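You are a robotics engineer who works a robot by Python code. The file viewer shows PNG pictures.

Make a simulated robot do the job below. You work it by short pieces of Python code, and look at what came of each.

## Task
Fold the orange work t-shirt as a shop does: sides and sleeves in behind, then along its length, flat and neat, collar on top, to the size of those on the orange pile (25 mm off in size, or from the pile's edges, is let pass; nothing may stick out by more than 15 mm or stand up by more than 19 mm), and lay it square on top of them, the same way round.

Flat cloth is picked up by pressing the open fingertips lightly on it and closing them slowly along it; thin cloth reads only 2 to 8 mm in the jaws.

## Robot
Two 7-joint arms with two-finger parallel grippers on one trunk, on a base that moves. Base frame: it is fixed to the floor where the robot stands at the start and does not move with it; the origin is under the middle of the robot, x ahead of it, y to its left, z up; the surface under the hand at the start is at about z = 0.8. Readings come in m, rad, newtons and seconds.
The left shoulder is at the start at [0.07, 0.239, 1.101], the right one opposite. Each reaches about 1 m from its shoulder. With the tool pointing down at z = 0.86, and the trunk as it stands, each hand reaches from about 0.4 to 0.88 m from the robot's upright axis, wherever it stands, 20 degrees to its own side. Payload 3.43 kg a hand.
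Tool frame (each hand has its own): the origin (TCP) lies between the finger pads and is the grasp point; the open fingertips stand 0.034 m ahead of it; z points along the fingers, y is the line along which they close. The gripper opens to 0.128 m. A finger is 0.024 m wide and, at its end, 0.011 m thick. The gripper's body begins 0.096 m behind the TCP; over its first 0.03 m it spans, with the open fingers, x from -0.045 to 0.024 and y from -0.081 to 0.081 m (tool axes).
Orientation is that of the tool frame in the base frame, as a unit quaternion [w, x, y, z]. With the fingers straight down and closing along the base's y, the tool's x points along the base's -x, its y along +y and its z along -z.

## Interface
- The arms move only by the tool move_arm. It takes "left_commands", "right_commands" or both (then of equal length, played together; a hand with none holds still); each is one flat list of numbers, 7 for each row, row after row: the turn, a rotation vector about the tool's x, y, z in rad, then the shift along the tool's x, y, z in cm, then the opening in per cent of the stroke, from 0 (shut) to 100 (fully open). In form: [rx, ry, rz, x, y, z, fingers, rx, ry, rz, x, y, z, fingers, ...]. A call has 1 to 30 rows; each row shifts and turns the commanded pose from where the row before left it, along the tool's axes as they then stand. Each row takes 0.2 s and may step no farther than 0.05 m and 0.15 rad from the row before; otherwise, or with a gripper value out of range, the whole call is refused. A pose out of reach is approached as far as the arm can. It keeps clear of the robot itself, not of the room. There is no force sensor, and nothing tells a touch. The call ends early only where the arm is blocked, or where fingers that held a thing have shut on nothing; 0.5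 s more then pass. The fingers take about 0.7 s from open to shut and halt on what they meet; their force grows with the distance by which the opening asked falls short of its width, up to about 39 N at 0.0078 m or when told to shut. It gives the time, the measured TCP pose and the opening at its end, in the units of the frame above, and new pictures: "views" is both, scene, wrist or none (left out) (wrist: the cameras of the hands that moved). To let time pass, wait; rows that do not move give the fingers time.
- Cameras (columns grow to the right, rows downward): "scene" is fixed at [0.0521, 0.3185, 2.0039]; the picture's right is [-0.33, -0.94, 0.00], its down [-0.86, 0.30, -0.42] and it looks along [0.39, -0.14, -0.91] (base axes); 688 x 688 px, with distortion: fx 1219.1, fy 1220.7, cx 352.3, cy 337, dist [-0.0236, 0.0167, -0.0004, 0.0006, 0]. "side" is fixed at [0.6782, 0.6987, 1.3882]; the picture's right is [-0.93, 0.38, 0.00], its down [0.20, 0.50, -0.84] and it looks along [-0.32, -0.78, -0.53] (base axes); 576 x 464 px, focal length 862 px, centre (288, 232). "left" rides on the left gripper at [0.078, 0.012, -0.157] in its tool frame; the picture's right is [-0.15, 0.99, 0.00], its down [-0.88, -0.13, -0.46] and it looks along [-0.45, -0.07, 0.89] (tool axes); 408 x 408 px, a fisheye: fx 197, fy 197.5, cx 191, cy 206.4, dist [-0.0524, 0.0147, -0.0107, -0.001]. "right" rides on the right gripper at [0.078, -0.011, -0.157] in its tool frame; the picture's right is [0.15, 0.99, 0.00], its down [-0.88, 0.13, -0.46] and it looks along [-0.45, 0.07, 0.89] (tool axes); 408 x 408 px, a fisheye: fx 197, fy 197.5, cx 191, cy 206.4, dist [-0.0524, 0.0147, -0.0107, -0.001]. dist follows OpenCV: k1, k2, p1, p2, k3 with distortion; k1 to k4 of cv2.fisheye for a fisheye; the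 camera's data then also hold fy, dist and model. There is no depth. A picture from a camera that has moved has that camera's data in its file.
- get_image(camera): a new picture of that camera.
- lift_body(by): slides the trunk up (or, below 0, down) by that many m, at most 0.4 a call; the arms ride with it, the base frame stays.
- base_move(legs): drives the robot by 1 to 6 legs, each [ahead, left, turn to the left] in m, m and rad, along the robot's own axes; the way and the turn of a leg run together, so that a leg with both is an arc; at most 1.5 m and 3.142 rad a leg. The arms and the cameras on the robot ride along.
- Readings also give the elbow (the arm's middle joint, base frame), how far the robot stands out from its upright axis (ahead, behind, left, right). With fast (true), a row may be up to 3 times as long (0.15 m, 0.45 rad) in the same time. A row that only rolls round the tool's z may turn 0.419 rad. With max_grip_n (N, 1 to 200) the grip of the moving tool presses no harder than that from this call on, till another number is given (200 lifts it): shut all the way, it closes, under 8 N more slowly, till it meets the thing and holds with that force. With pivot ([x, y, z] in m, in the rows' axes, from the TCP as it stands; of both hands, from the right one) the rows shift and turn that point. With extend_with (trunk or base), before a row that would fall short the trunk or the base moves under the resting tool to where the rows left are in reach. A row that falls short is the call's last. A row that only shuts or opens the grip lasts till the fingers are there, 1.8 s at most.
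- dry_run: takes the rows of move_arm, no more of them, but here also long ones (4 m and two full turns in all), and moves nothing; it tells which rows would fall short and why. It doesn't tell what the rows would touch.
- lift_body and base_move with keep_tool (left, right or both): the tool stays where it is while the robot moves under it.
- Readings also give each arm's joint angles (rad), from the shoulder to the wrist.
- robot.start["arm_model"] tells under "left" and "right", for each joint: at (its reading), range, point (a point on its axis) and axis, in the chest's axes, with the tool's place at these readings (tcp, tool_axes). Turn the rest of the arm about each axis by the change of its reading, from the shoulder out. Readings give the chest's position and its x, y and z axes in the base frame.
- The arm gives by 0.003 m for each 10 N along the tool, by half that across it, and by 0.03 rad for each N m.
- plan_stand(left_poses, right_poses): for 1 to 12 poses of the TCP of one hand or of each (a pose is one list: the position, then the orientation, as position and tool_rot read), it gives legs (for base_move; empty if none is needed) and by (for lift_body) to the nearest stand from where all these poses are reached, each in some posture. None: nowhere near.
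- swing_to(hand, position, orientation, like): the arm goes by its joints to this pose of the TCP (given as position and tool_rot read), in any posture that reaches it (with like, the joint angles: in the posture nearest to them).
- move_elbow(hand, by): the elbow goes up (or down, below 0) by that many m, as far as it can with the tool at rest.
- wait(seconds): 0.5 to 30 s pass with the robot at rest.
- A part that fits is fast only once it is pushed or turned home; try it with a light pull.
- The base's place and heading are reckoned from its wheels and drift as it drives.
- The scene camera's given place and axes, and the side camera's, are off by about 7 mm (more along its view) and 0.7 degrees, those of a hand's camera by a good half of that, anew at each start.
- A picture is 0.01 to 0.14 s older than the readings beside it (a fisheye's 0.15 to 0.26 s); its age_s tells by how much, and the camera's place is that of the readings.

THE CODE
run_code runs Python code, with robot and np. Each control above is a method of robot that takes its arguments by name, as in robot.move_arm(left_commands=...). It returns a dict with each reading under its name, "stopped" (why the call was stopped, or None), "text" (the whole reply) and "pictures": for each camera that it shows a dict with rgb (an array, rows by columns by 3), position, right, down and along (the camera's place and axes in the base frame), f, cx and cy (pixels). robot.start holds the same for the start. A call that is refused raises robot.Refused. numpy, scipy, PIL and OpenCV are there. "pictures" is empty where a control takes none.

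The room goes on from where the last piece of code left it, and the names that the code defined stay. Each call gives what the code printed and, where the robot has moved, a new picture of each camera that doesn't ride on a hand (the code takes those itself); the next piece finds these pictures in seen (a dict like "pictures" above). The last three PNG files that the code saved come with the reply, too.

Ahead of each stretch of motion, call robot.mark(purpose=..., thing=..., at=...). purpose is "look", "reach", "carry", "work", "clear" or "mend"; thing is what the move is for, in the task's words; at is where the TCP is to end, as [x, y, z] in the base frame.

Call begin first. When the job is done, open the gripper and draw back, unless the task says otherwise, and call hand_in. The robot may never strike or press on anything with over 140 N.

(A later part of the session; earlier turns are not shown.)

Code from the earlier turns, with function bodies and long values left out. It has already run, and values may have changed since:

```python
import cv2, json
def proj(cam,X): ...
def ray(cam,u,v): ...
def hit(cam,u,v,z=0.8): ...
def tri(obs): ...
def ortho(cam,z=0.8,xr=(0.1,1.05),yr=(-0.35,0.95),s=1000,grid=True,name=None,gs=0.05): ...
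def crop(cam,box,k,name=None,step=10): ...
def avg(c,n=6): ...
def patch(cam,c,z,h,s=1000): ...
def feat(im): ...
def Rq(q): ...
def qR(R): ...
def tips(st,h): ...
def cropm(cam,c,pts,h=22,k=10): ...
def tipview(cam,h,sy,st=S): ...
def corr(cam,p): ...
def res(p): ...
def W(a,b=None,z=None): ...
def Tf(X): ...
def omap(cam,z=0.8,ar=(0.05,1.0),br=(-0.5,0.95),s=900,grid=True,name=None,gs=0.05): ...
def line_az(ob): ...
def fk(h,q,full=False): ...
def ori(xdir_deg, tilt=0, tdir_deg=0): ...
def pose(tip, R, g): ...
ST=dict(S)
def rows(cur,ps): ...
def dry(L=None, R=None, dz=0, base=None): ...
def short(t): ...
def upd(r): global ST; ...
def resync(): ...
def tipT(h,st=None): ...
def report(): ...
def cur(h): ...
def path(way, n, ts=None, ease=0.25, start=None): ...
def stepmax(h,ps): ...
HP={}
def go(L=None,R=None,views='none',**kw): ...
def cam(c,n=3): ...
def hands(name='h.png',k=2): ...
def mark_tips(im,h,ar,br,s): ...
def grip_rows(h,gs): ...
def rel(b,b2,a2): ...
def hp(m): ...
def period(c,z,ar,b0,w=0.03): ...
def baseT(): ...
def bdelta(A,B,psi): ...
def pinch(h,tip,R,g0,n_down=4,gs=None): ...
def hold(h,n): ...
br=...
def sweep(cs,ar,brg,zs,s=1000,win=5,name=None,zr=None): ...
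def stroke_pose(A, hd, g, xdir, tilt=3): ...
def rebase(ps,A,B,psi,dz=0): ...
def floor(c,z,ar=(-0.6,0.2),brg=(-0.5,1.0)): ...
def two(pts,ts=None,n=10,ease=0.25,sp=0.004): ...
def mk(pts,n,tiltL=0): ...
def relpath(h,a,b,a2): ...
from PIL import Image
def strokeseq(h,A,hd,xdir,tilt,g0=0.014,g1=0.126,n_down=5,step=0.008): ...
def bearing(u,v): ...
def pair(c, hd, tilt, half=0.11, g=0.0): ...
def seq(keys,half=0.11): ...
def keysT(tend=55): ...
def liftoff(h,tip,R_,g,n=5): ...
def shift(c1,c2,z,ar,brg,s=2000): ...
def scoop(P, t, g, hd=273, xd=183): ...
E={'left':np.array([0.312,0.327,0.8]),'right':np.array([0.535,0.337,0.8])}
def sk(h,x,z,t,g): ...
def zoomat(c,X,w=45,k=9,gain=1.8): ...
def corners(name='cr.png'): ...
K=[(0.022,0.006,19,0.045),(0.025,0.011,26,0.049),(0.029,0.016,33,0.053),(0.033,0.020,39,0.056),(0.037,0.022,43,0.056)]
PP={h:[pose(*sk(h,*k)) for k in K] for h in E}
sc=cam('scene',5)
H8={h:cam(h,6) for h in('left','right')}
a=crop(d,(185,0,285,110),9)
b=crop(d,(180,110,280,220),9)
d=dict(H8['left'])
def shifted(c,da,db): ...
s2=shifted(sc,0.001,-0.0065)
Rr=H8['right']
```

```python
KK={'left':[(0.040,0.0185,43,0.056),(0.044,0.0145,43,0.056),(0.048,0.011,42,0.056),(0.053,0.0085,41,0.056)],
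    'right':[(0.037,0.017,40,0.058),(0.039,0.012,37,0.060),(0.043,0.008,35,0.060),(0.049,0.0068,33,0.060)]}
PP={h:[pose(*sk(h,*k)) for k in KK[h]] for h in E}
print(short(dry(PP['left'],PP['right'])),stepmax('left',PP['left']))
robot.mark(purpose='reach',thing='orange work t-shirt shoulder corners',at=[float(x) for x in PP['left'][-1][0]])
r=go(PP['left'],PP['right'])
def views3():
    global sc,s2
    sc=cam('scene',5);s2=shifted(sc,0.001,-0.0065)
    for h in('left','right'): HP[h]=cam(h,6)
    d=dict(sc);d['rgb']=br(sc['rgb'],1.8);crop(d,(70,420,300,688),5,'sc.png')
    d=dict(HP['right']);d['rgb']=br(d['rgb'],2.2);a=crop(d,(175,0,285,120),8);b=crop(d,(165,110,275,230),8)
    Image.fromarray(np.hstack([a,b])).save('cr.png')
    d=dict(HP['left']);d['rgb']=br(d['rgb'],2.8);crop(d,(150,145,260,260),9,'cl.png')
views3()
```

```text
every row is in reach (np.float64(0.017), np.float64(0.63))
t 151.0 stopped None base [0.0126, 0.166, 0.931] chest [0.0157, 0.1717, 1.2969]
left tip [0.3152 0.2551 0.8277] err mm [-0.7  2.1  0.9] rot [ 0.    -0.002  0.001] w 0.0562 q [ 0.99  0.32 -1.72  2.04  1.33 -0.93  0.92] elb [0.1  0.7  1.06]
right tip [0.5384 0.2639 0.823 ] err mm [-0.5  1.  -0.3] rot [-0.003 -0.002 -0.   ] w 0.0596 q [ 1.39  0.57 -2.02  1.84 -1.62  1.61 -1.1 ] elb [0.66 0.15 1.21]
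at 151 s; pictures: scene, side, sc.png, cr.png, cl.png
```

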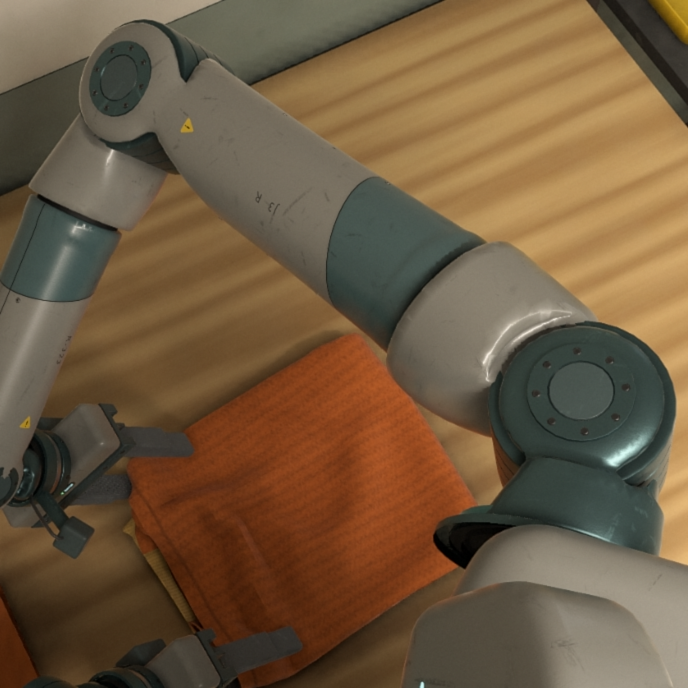

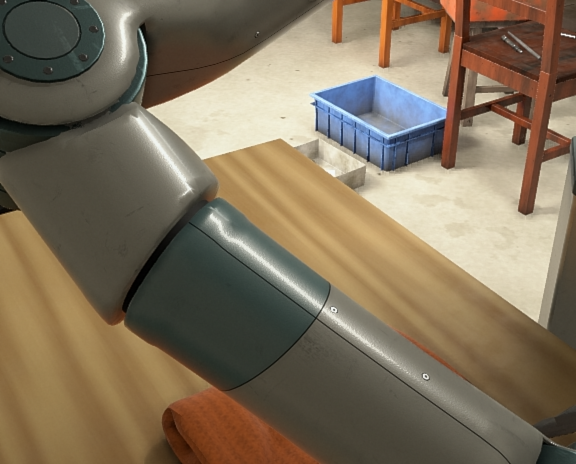

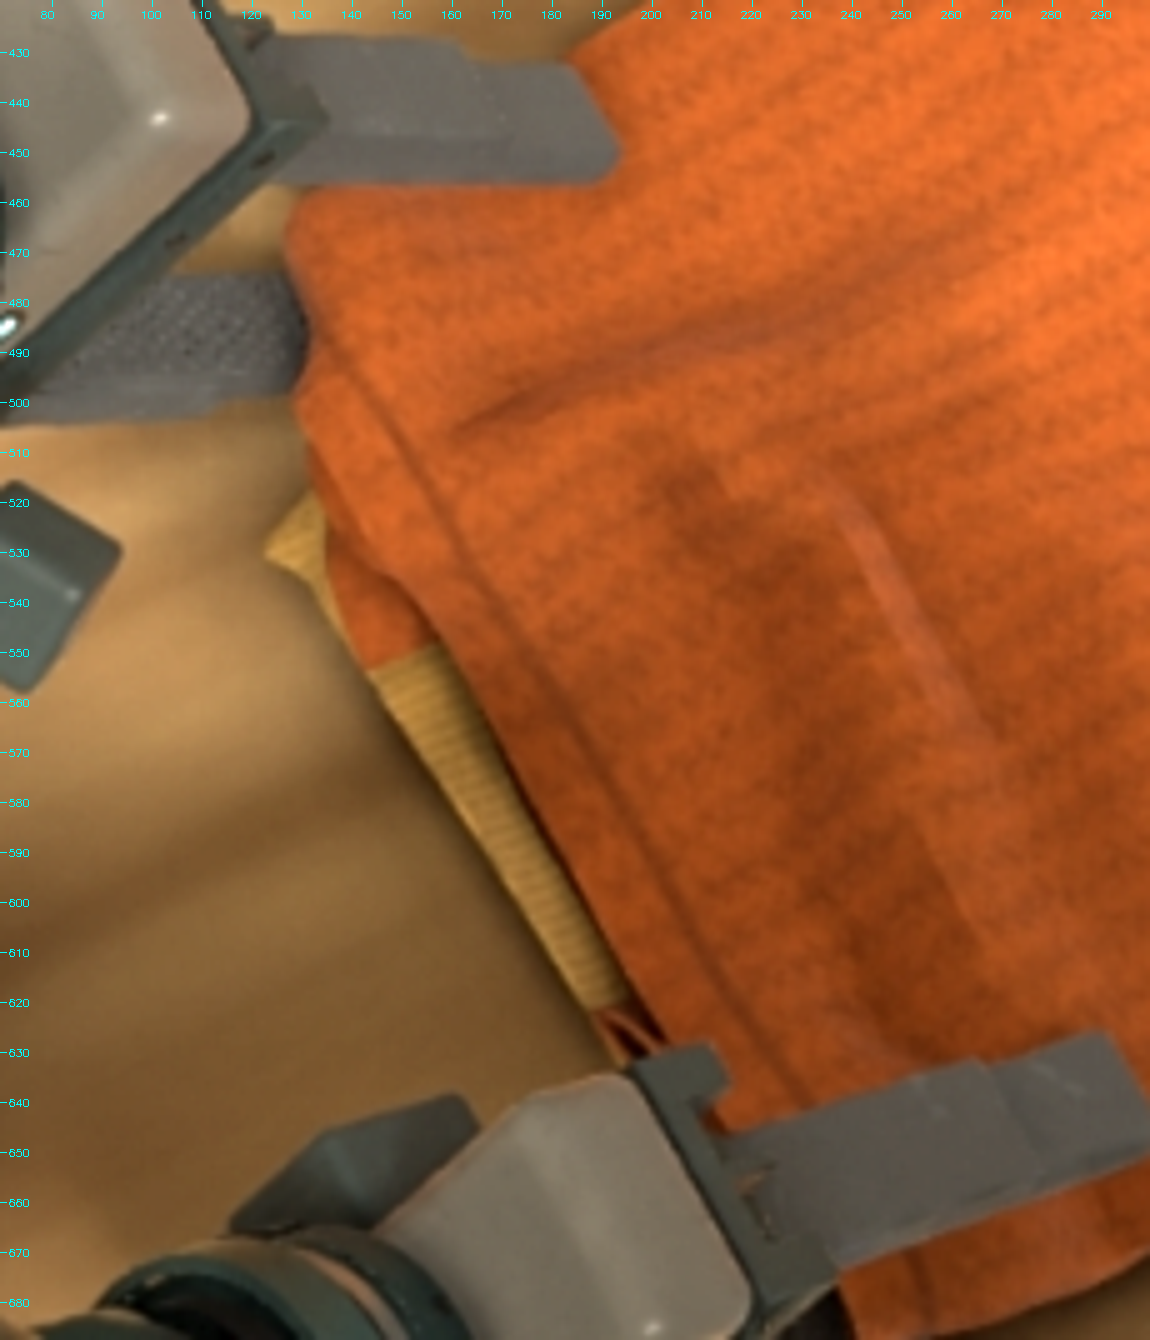

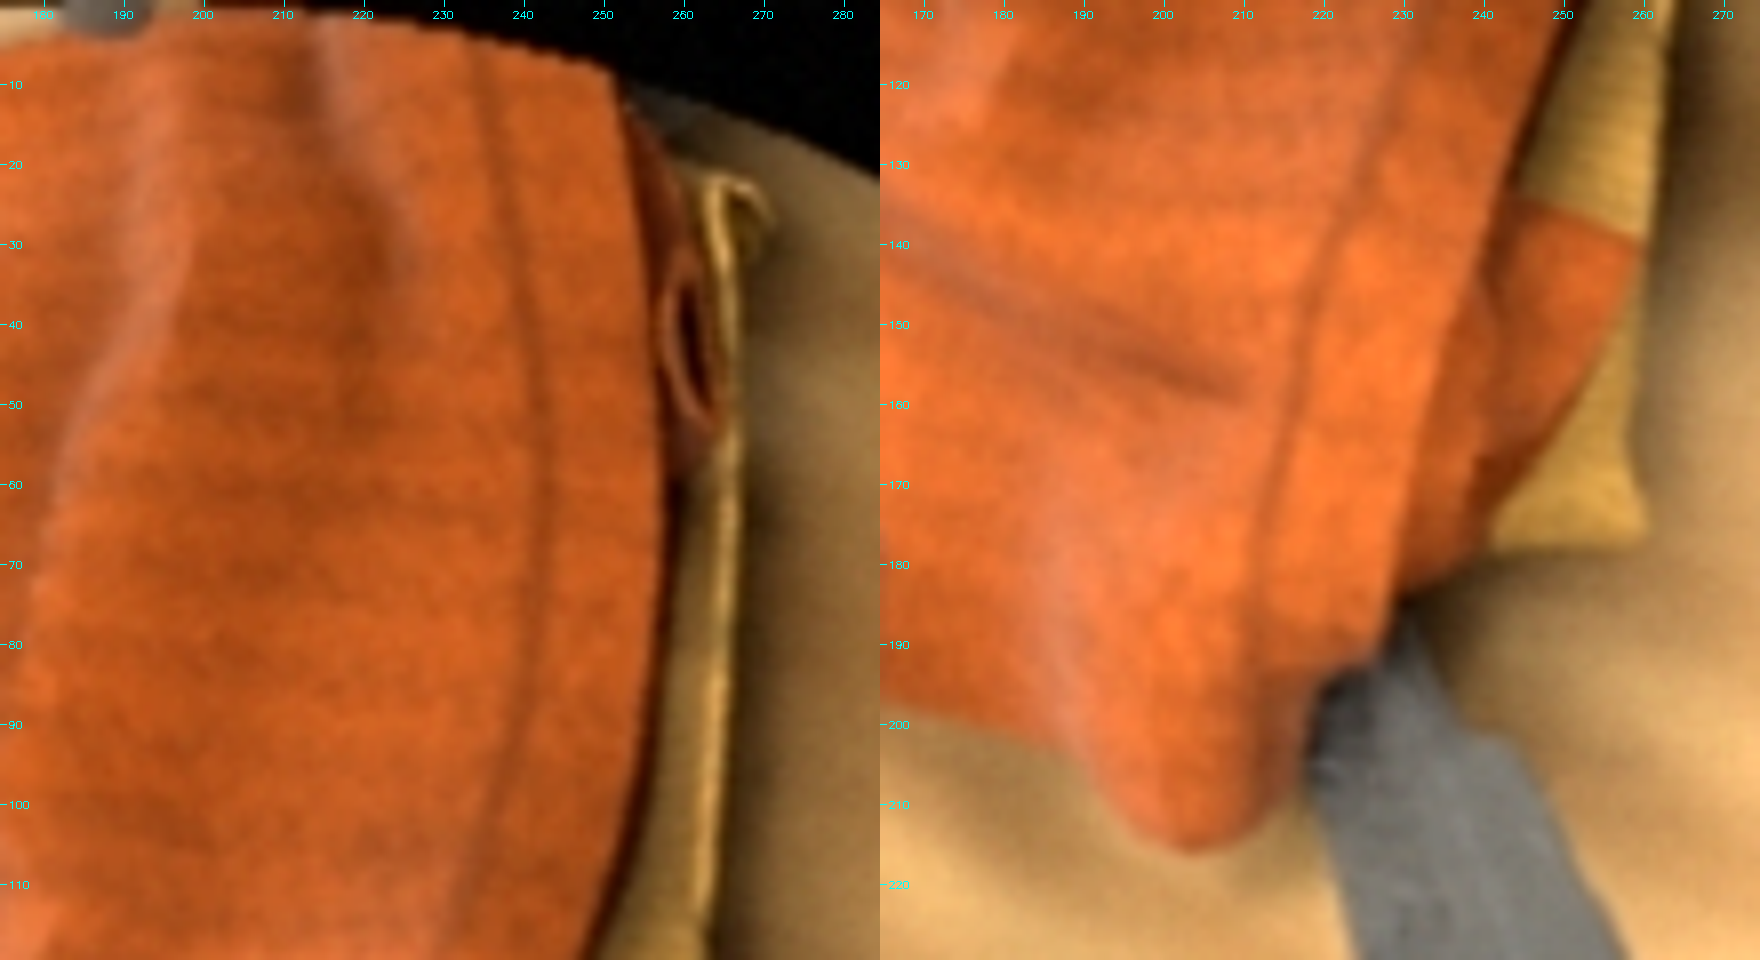

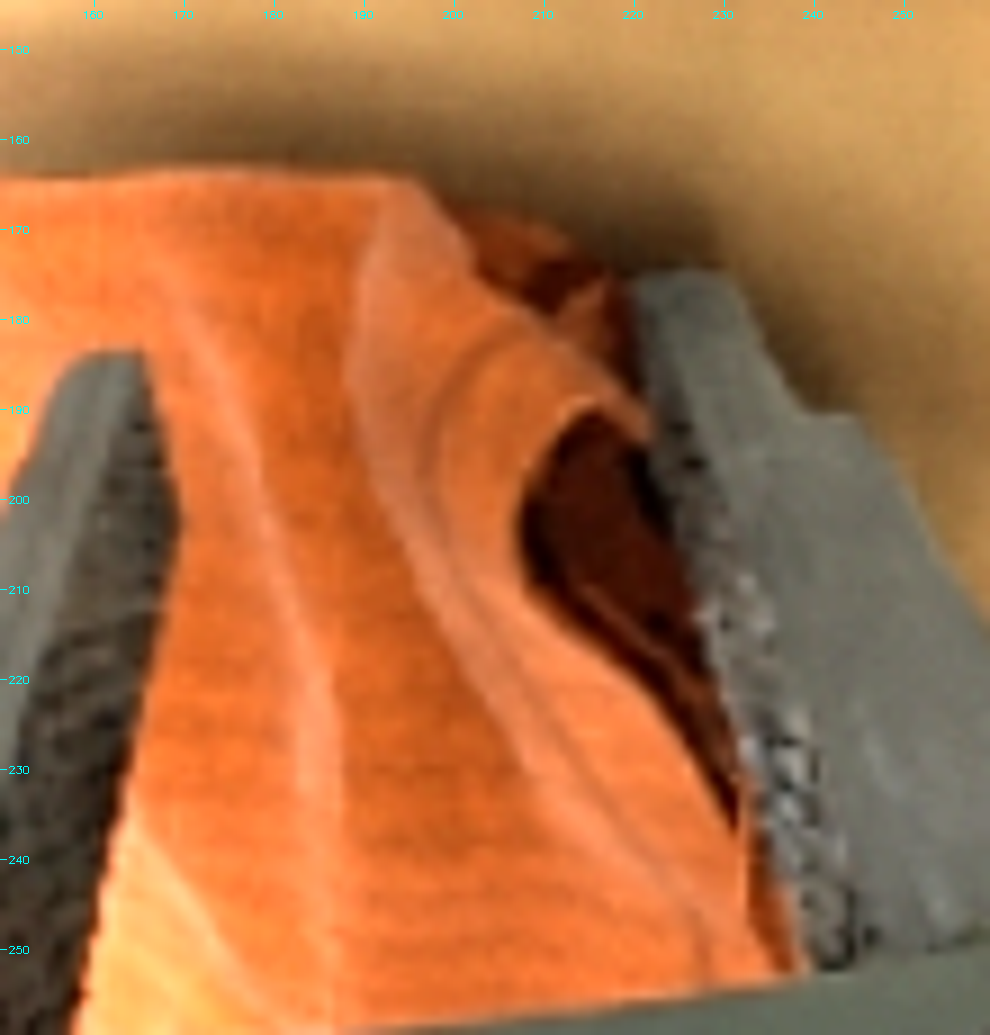

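```python
Z,Q=sweep([HP['left'],HP['right'],s2],(0.26,0.62),(-0.03,0.39),np.arange(0.8,0.876,0.002),name='sw.png')
Rr=HP['right']
for n,o in {'far collar tip':[(s2,122.5,530),(Rr,260.5,177)],'far flap corner':[(s2,143.5,554),(Rr,260,139.5)],'near flap corner':[(s2,188,622),(Rr,264,55)],'hem by finger':[(s2,129,499),(Rr,227,192)]}.items():
    X,e=tri(o);print(n,np.round(Tf(X),4),e)
for h in E: print(h,{k:np.round(Tf(v),4) for k,v in tips(ST,h).items() if k[2]==0})
Image.fromarray(br(np.hstack([cv2.resize(HP[h]['rgb'],None,fx=2.3,fy=2.3,interpolation=cv2.INTER_CUBIC) for h in('left','right')]),1.5)).save('h.png')
```

```text
far collar tip [0.5096 0.3241 0.7829] [array([-0., -0.]), array([ 0., -0.])]
far flap corner [0.4692 0.3159 0.8049] [array([-0.3,  1. ]), array([-0.9,  0.4])]
near flap corner [0.3845 0.306  0.8185] [array([-0.5,  0.7]), array([-0.8,  0.1])]
hem by finger [0.5228 0.3045 0.8259] [array([-0.9, -1.2]), array([ 0.3, -1.5])]
left {(-1, -1, 0): array([0.3283, 0.2346, 0.8462]), (-1, 1, 0): array([0.3261, 0.2769, 0.8093]), (1, -1, 0): array([0.3043, 0.2333, 0.8462]), (1, 1, 0): array([0.3021, 0.2757, 0.8093])}
right {(-1, -1, 0): array([0.5517, 0.2396, 0.8393]), (-1, 1, 0): array([0.5491, 0.2894, 0.8067]), (1, -1, 0): array([0.5277, 0.2384, 0.8392]), (1, 1, 0): array([0.5252, 0.2882, 0.8066])}
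at 151 s; pictures: sw.png, h.png
```

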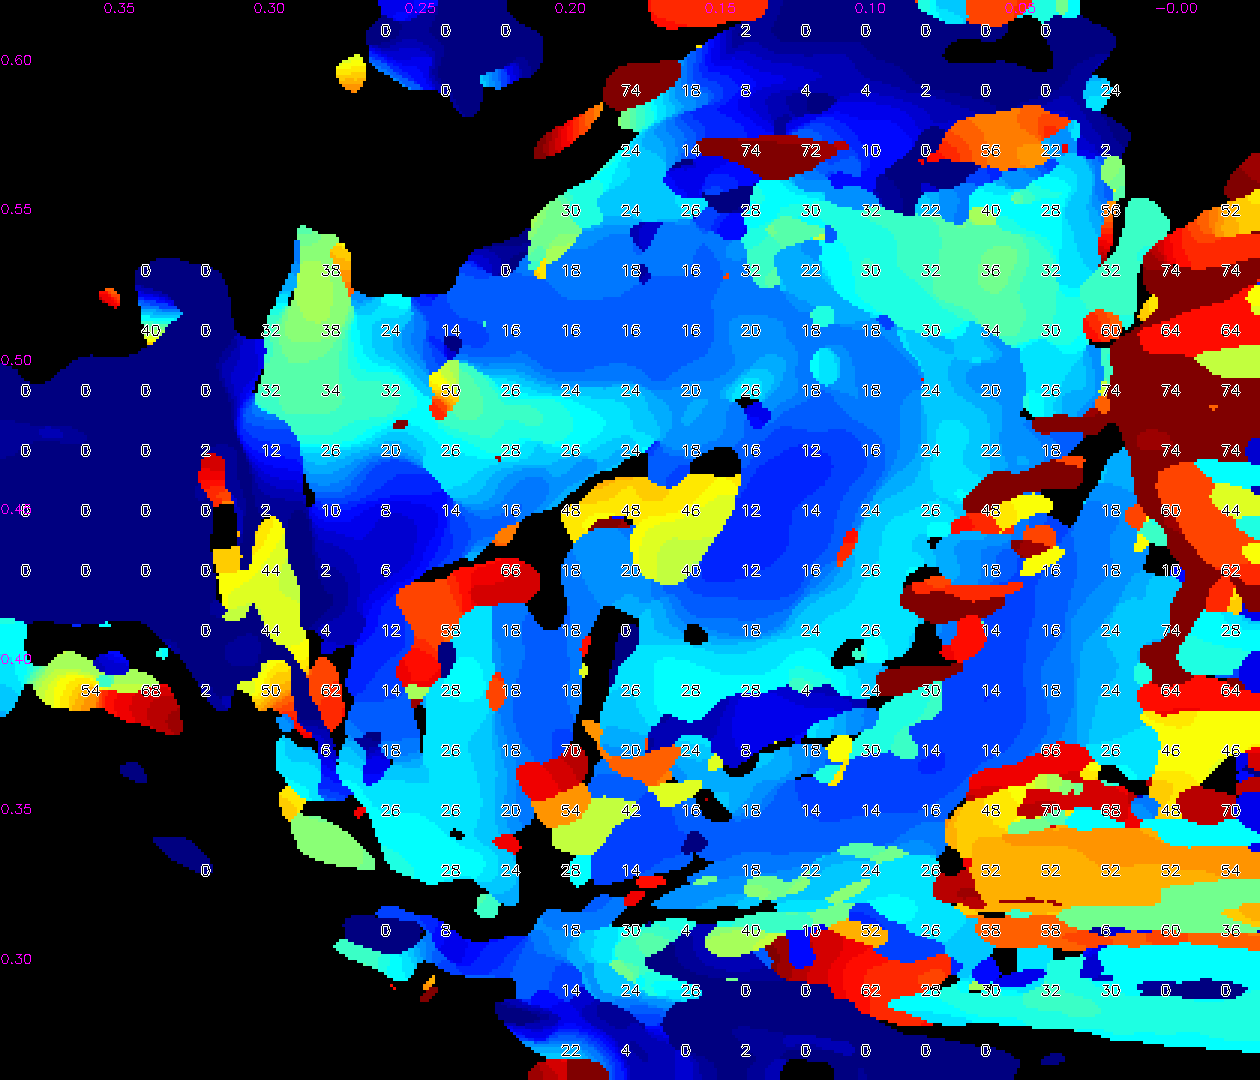

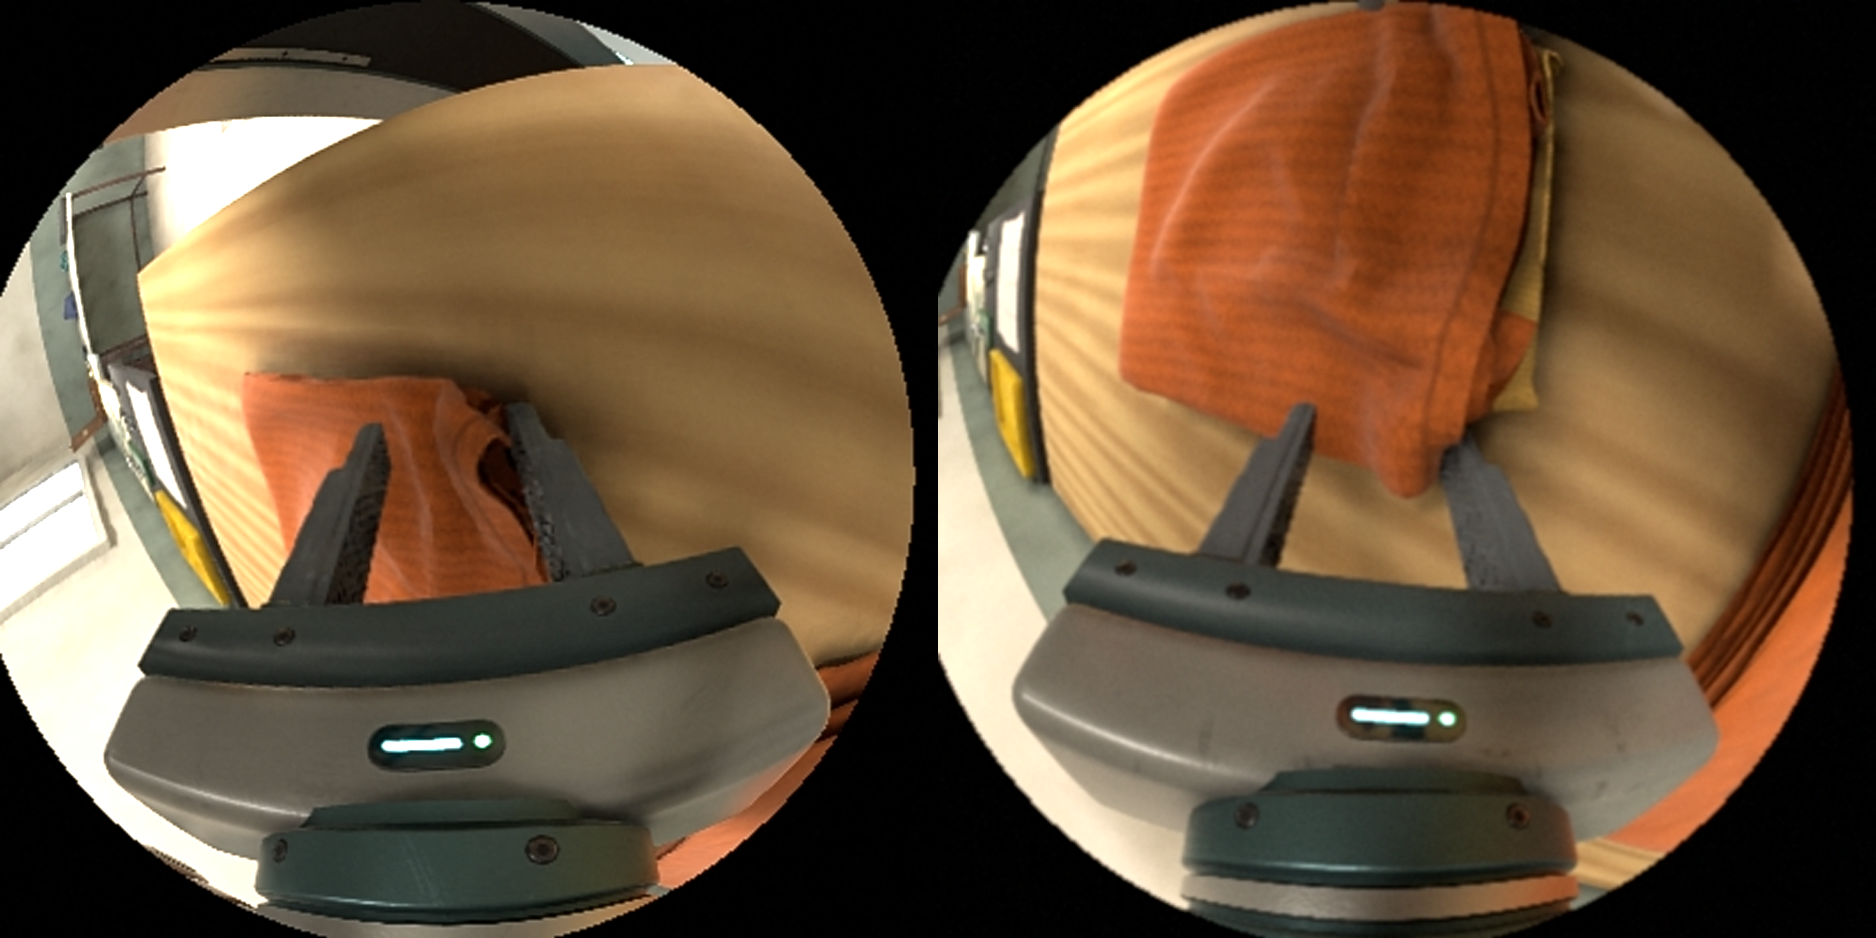

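```python
KK={'left':[(0.054,0.008,38,0.052),(0.055,0.0072,35,0.045),(0.055,0.007,33,0.038),(0.055,0.007,33,0.031),(0.055,0.007,33,0.024),(0.055,0.007,33,0.018)],
    'right':[(0.049,0.0066,32,0.054),(0.049,0.0064,31,0.046),(0.049,0.0064,31,0.039),(0.049,0.0064,31,0.032),(0.049,0.0064,31,0.025),(0.049,0.0066,31,0.019)]}
PP={h:[pose(*sk(h,*k)) for k in KK[h]] for h in E}
for h in E:
    p_,R_,g=PP[h][-1];PP[h]+=[(p_,R_,0.010),(p_,R_,0.0)]
robot.mark(purpose='reach',thing='orange work t-shirt shoulder corners',at=[float(x) for x in PP['left'][-1][0]])
r=go(PP['left'],PP['right'])
views3()
```

```text
t 153.7 stopped None base [0.0126, 0.166, 0.931] chest [0.0154, 0.171, 1.2969]
left tip [0.3142 0.2658 0.813 ] err mm [-1.2  1.5  1. ] rot [-0.008 -0.002 -0.   ] w 0.007 q [ 1.02  0.28 -1.76  2.05  1.22 -1.02  1.03] elb [0.12 0.69 1.07]
right tip [0.5376 0.2805 0.8131] err mm [-0.4  0.8  1.5] rot [-0.009  0.001  0.   ] w 0.0085 q [ 1.37  0.55 -2.01  1.81 -1.63  1.58 -1.11] elb [0.66 0.15 1.21]
at 154 s; pictures: scene, side, sc.png, cr.png, cl.png
```

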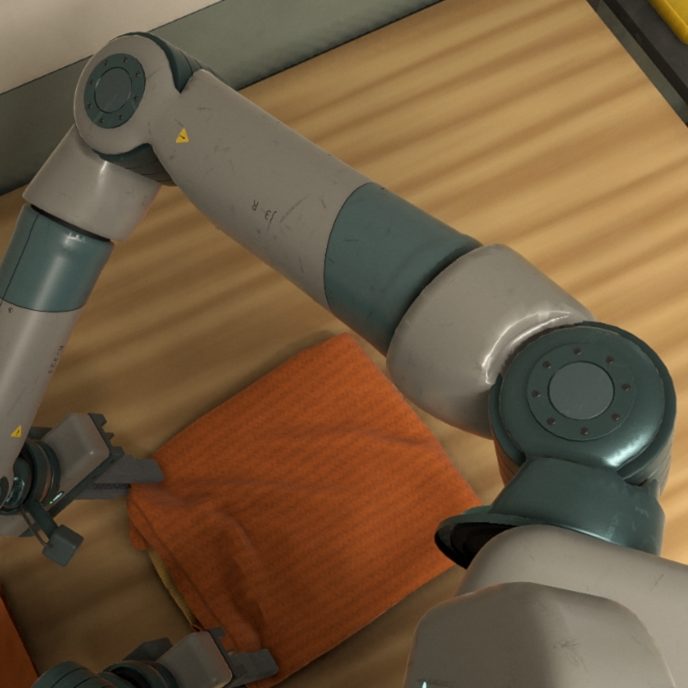

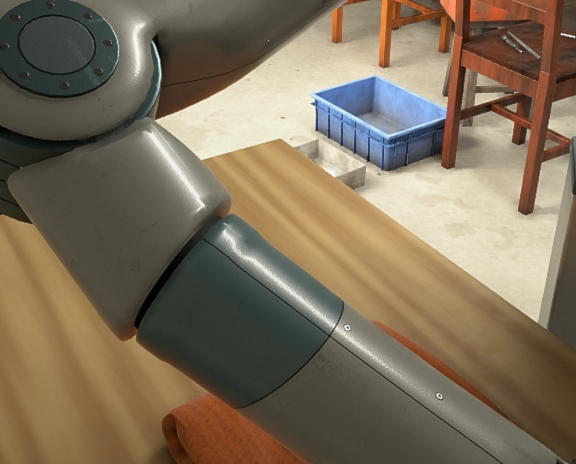

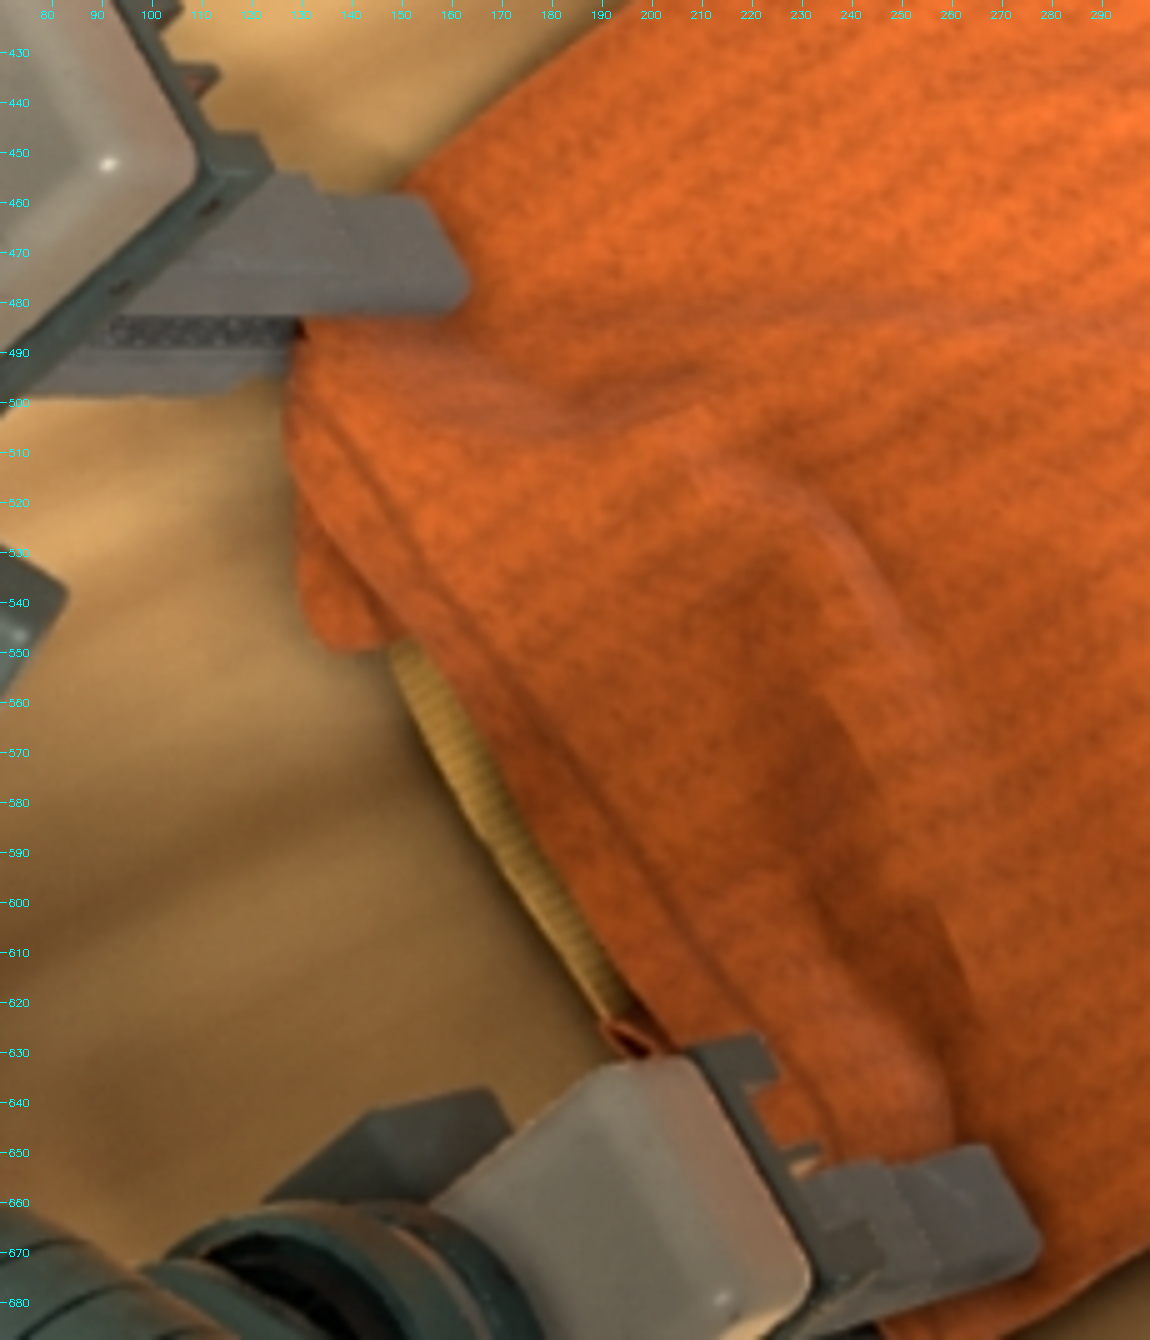

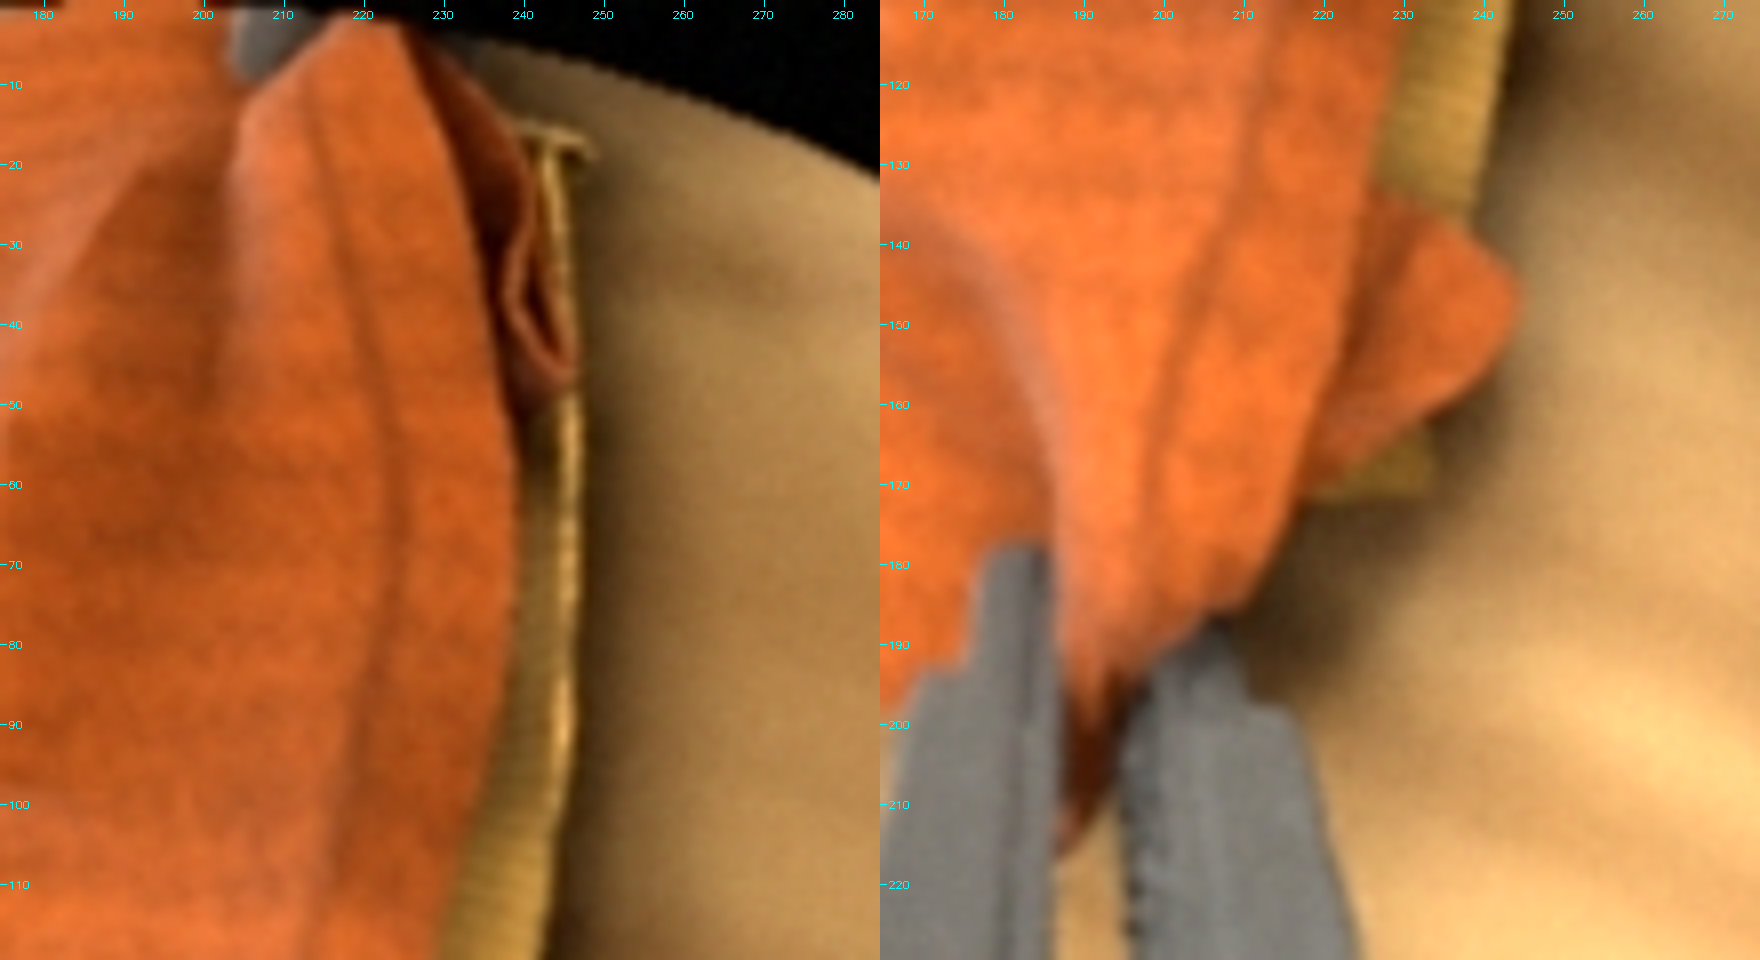

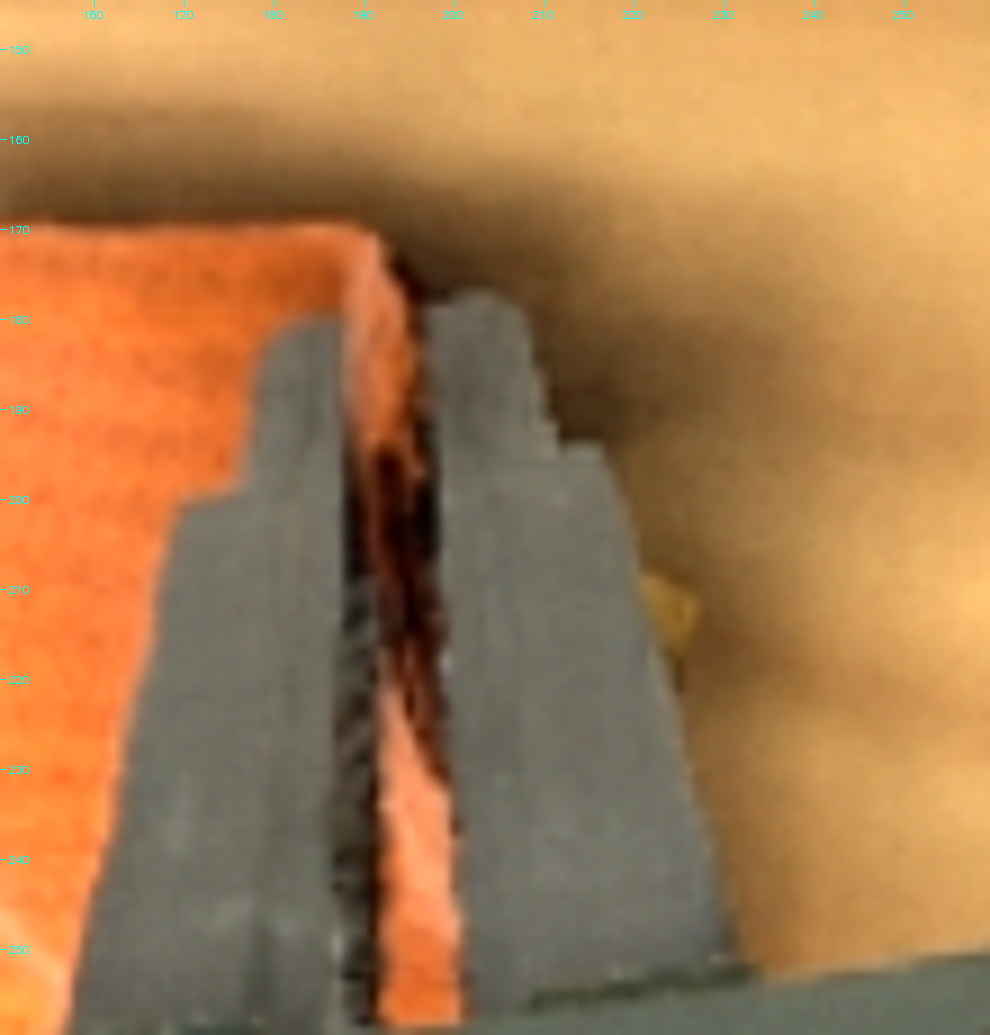

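```python
PP={}
for h in E:
    c=cur(h);PP[h]=path([c,(c[0]+[0,0.006,0.025],c[1],0.0),(c[0]+[0,0.012,0.065],ori(183,36,273),0.0)],6,ease=0.4)
robot.mark(purpose='carry',thing='orange work t-shirt',at=[float(x) for x in PP['left'][-1][0]])
r=go(PP['left'],PP['right'])
views3()
Image.fromarray(br(np.hstack([cv2.resize(HP[h]['rgb'],None,fx=2.3,fy=2.3,interpolation=cv2.INTER_CUBIC) for h in('left','right')]),1.5)).save('h.png')
```

```text
t 155.8 stopped None base [0.0126, 0.166, 0.931] chest [0.0159, 0.1719, 1.2982]
left tip [0.314  0.2784 0.8766] err mm [-1.3  1.9 -0.4] rot [-0.004 -0.     0.001] w 0.0067 q [ 1.1   0.32 -1.69  2.14  1.35 -1.03  1.04] elb [0.12 0.72 1.1 ]
right tip [0.5373 0.293  0.8762] err mm [-0.7  1.  -0.2] rot [ 0.003 -0.001  0.001] w 0.0081 q [ 1.45  0.52 -1.97  1.81 -1.51  1.71 -1.1 ] elb [0.66 0.17 1.24]
at 157 s; pictures: scene, side, cr.png, cl.png, h.png
```

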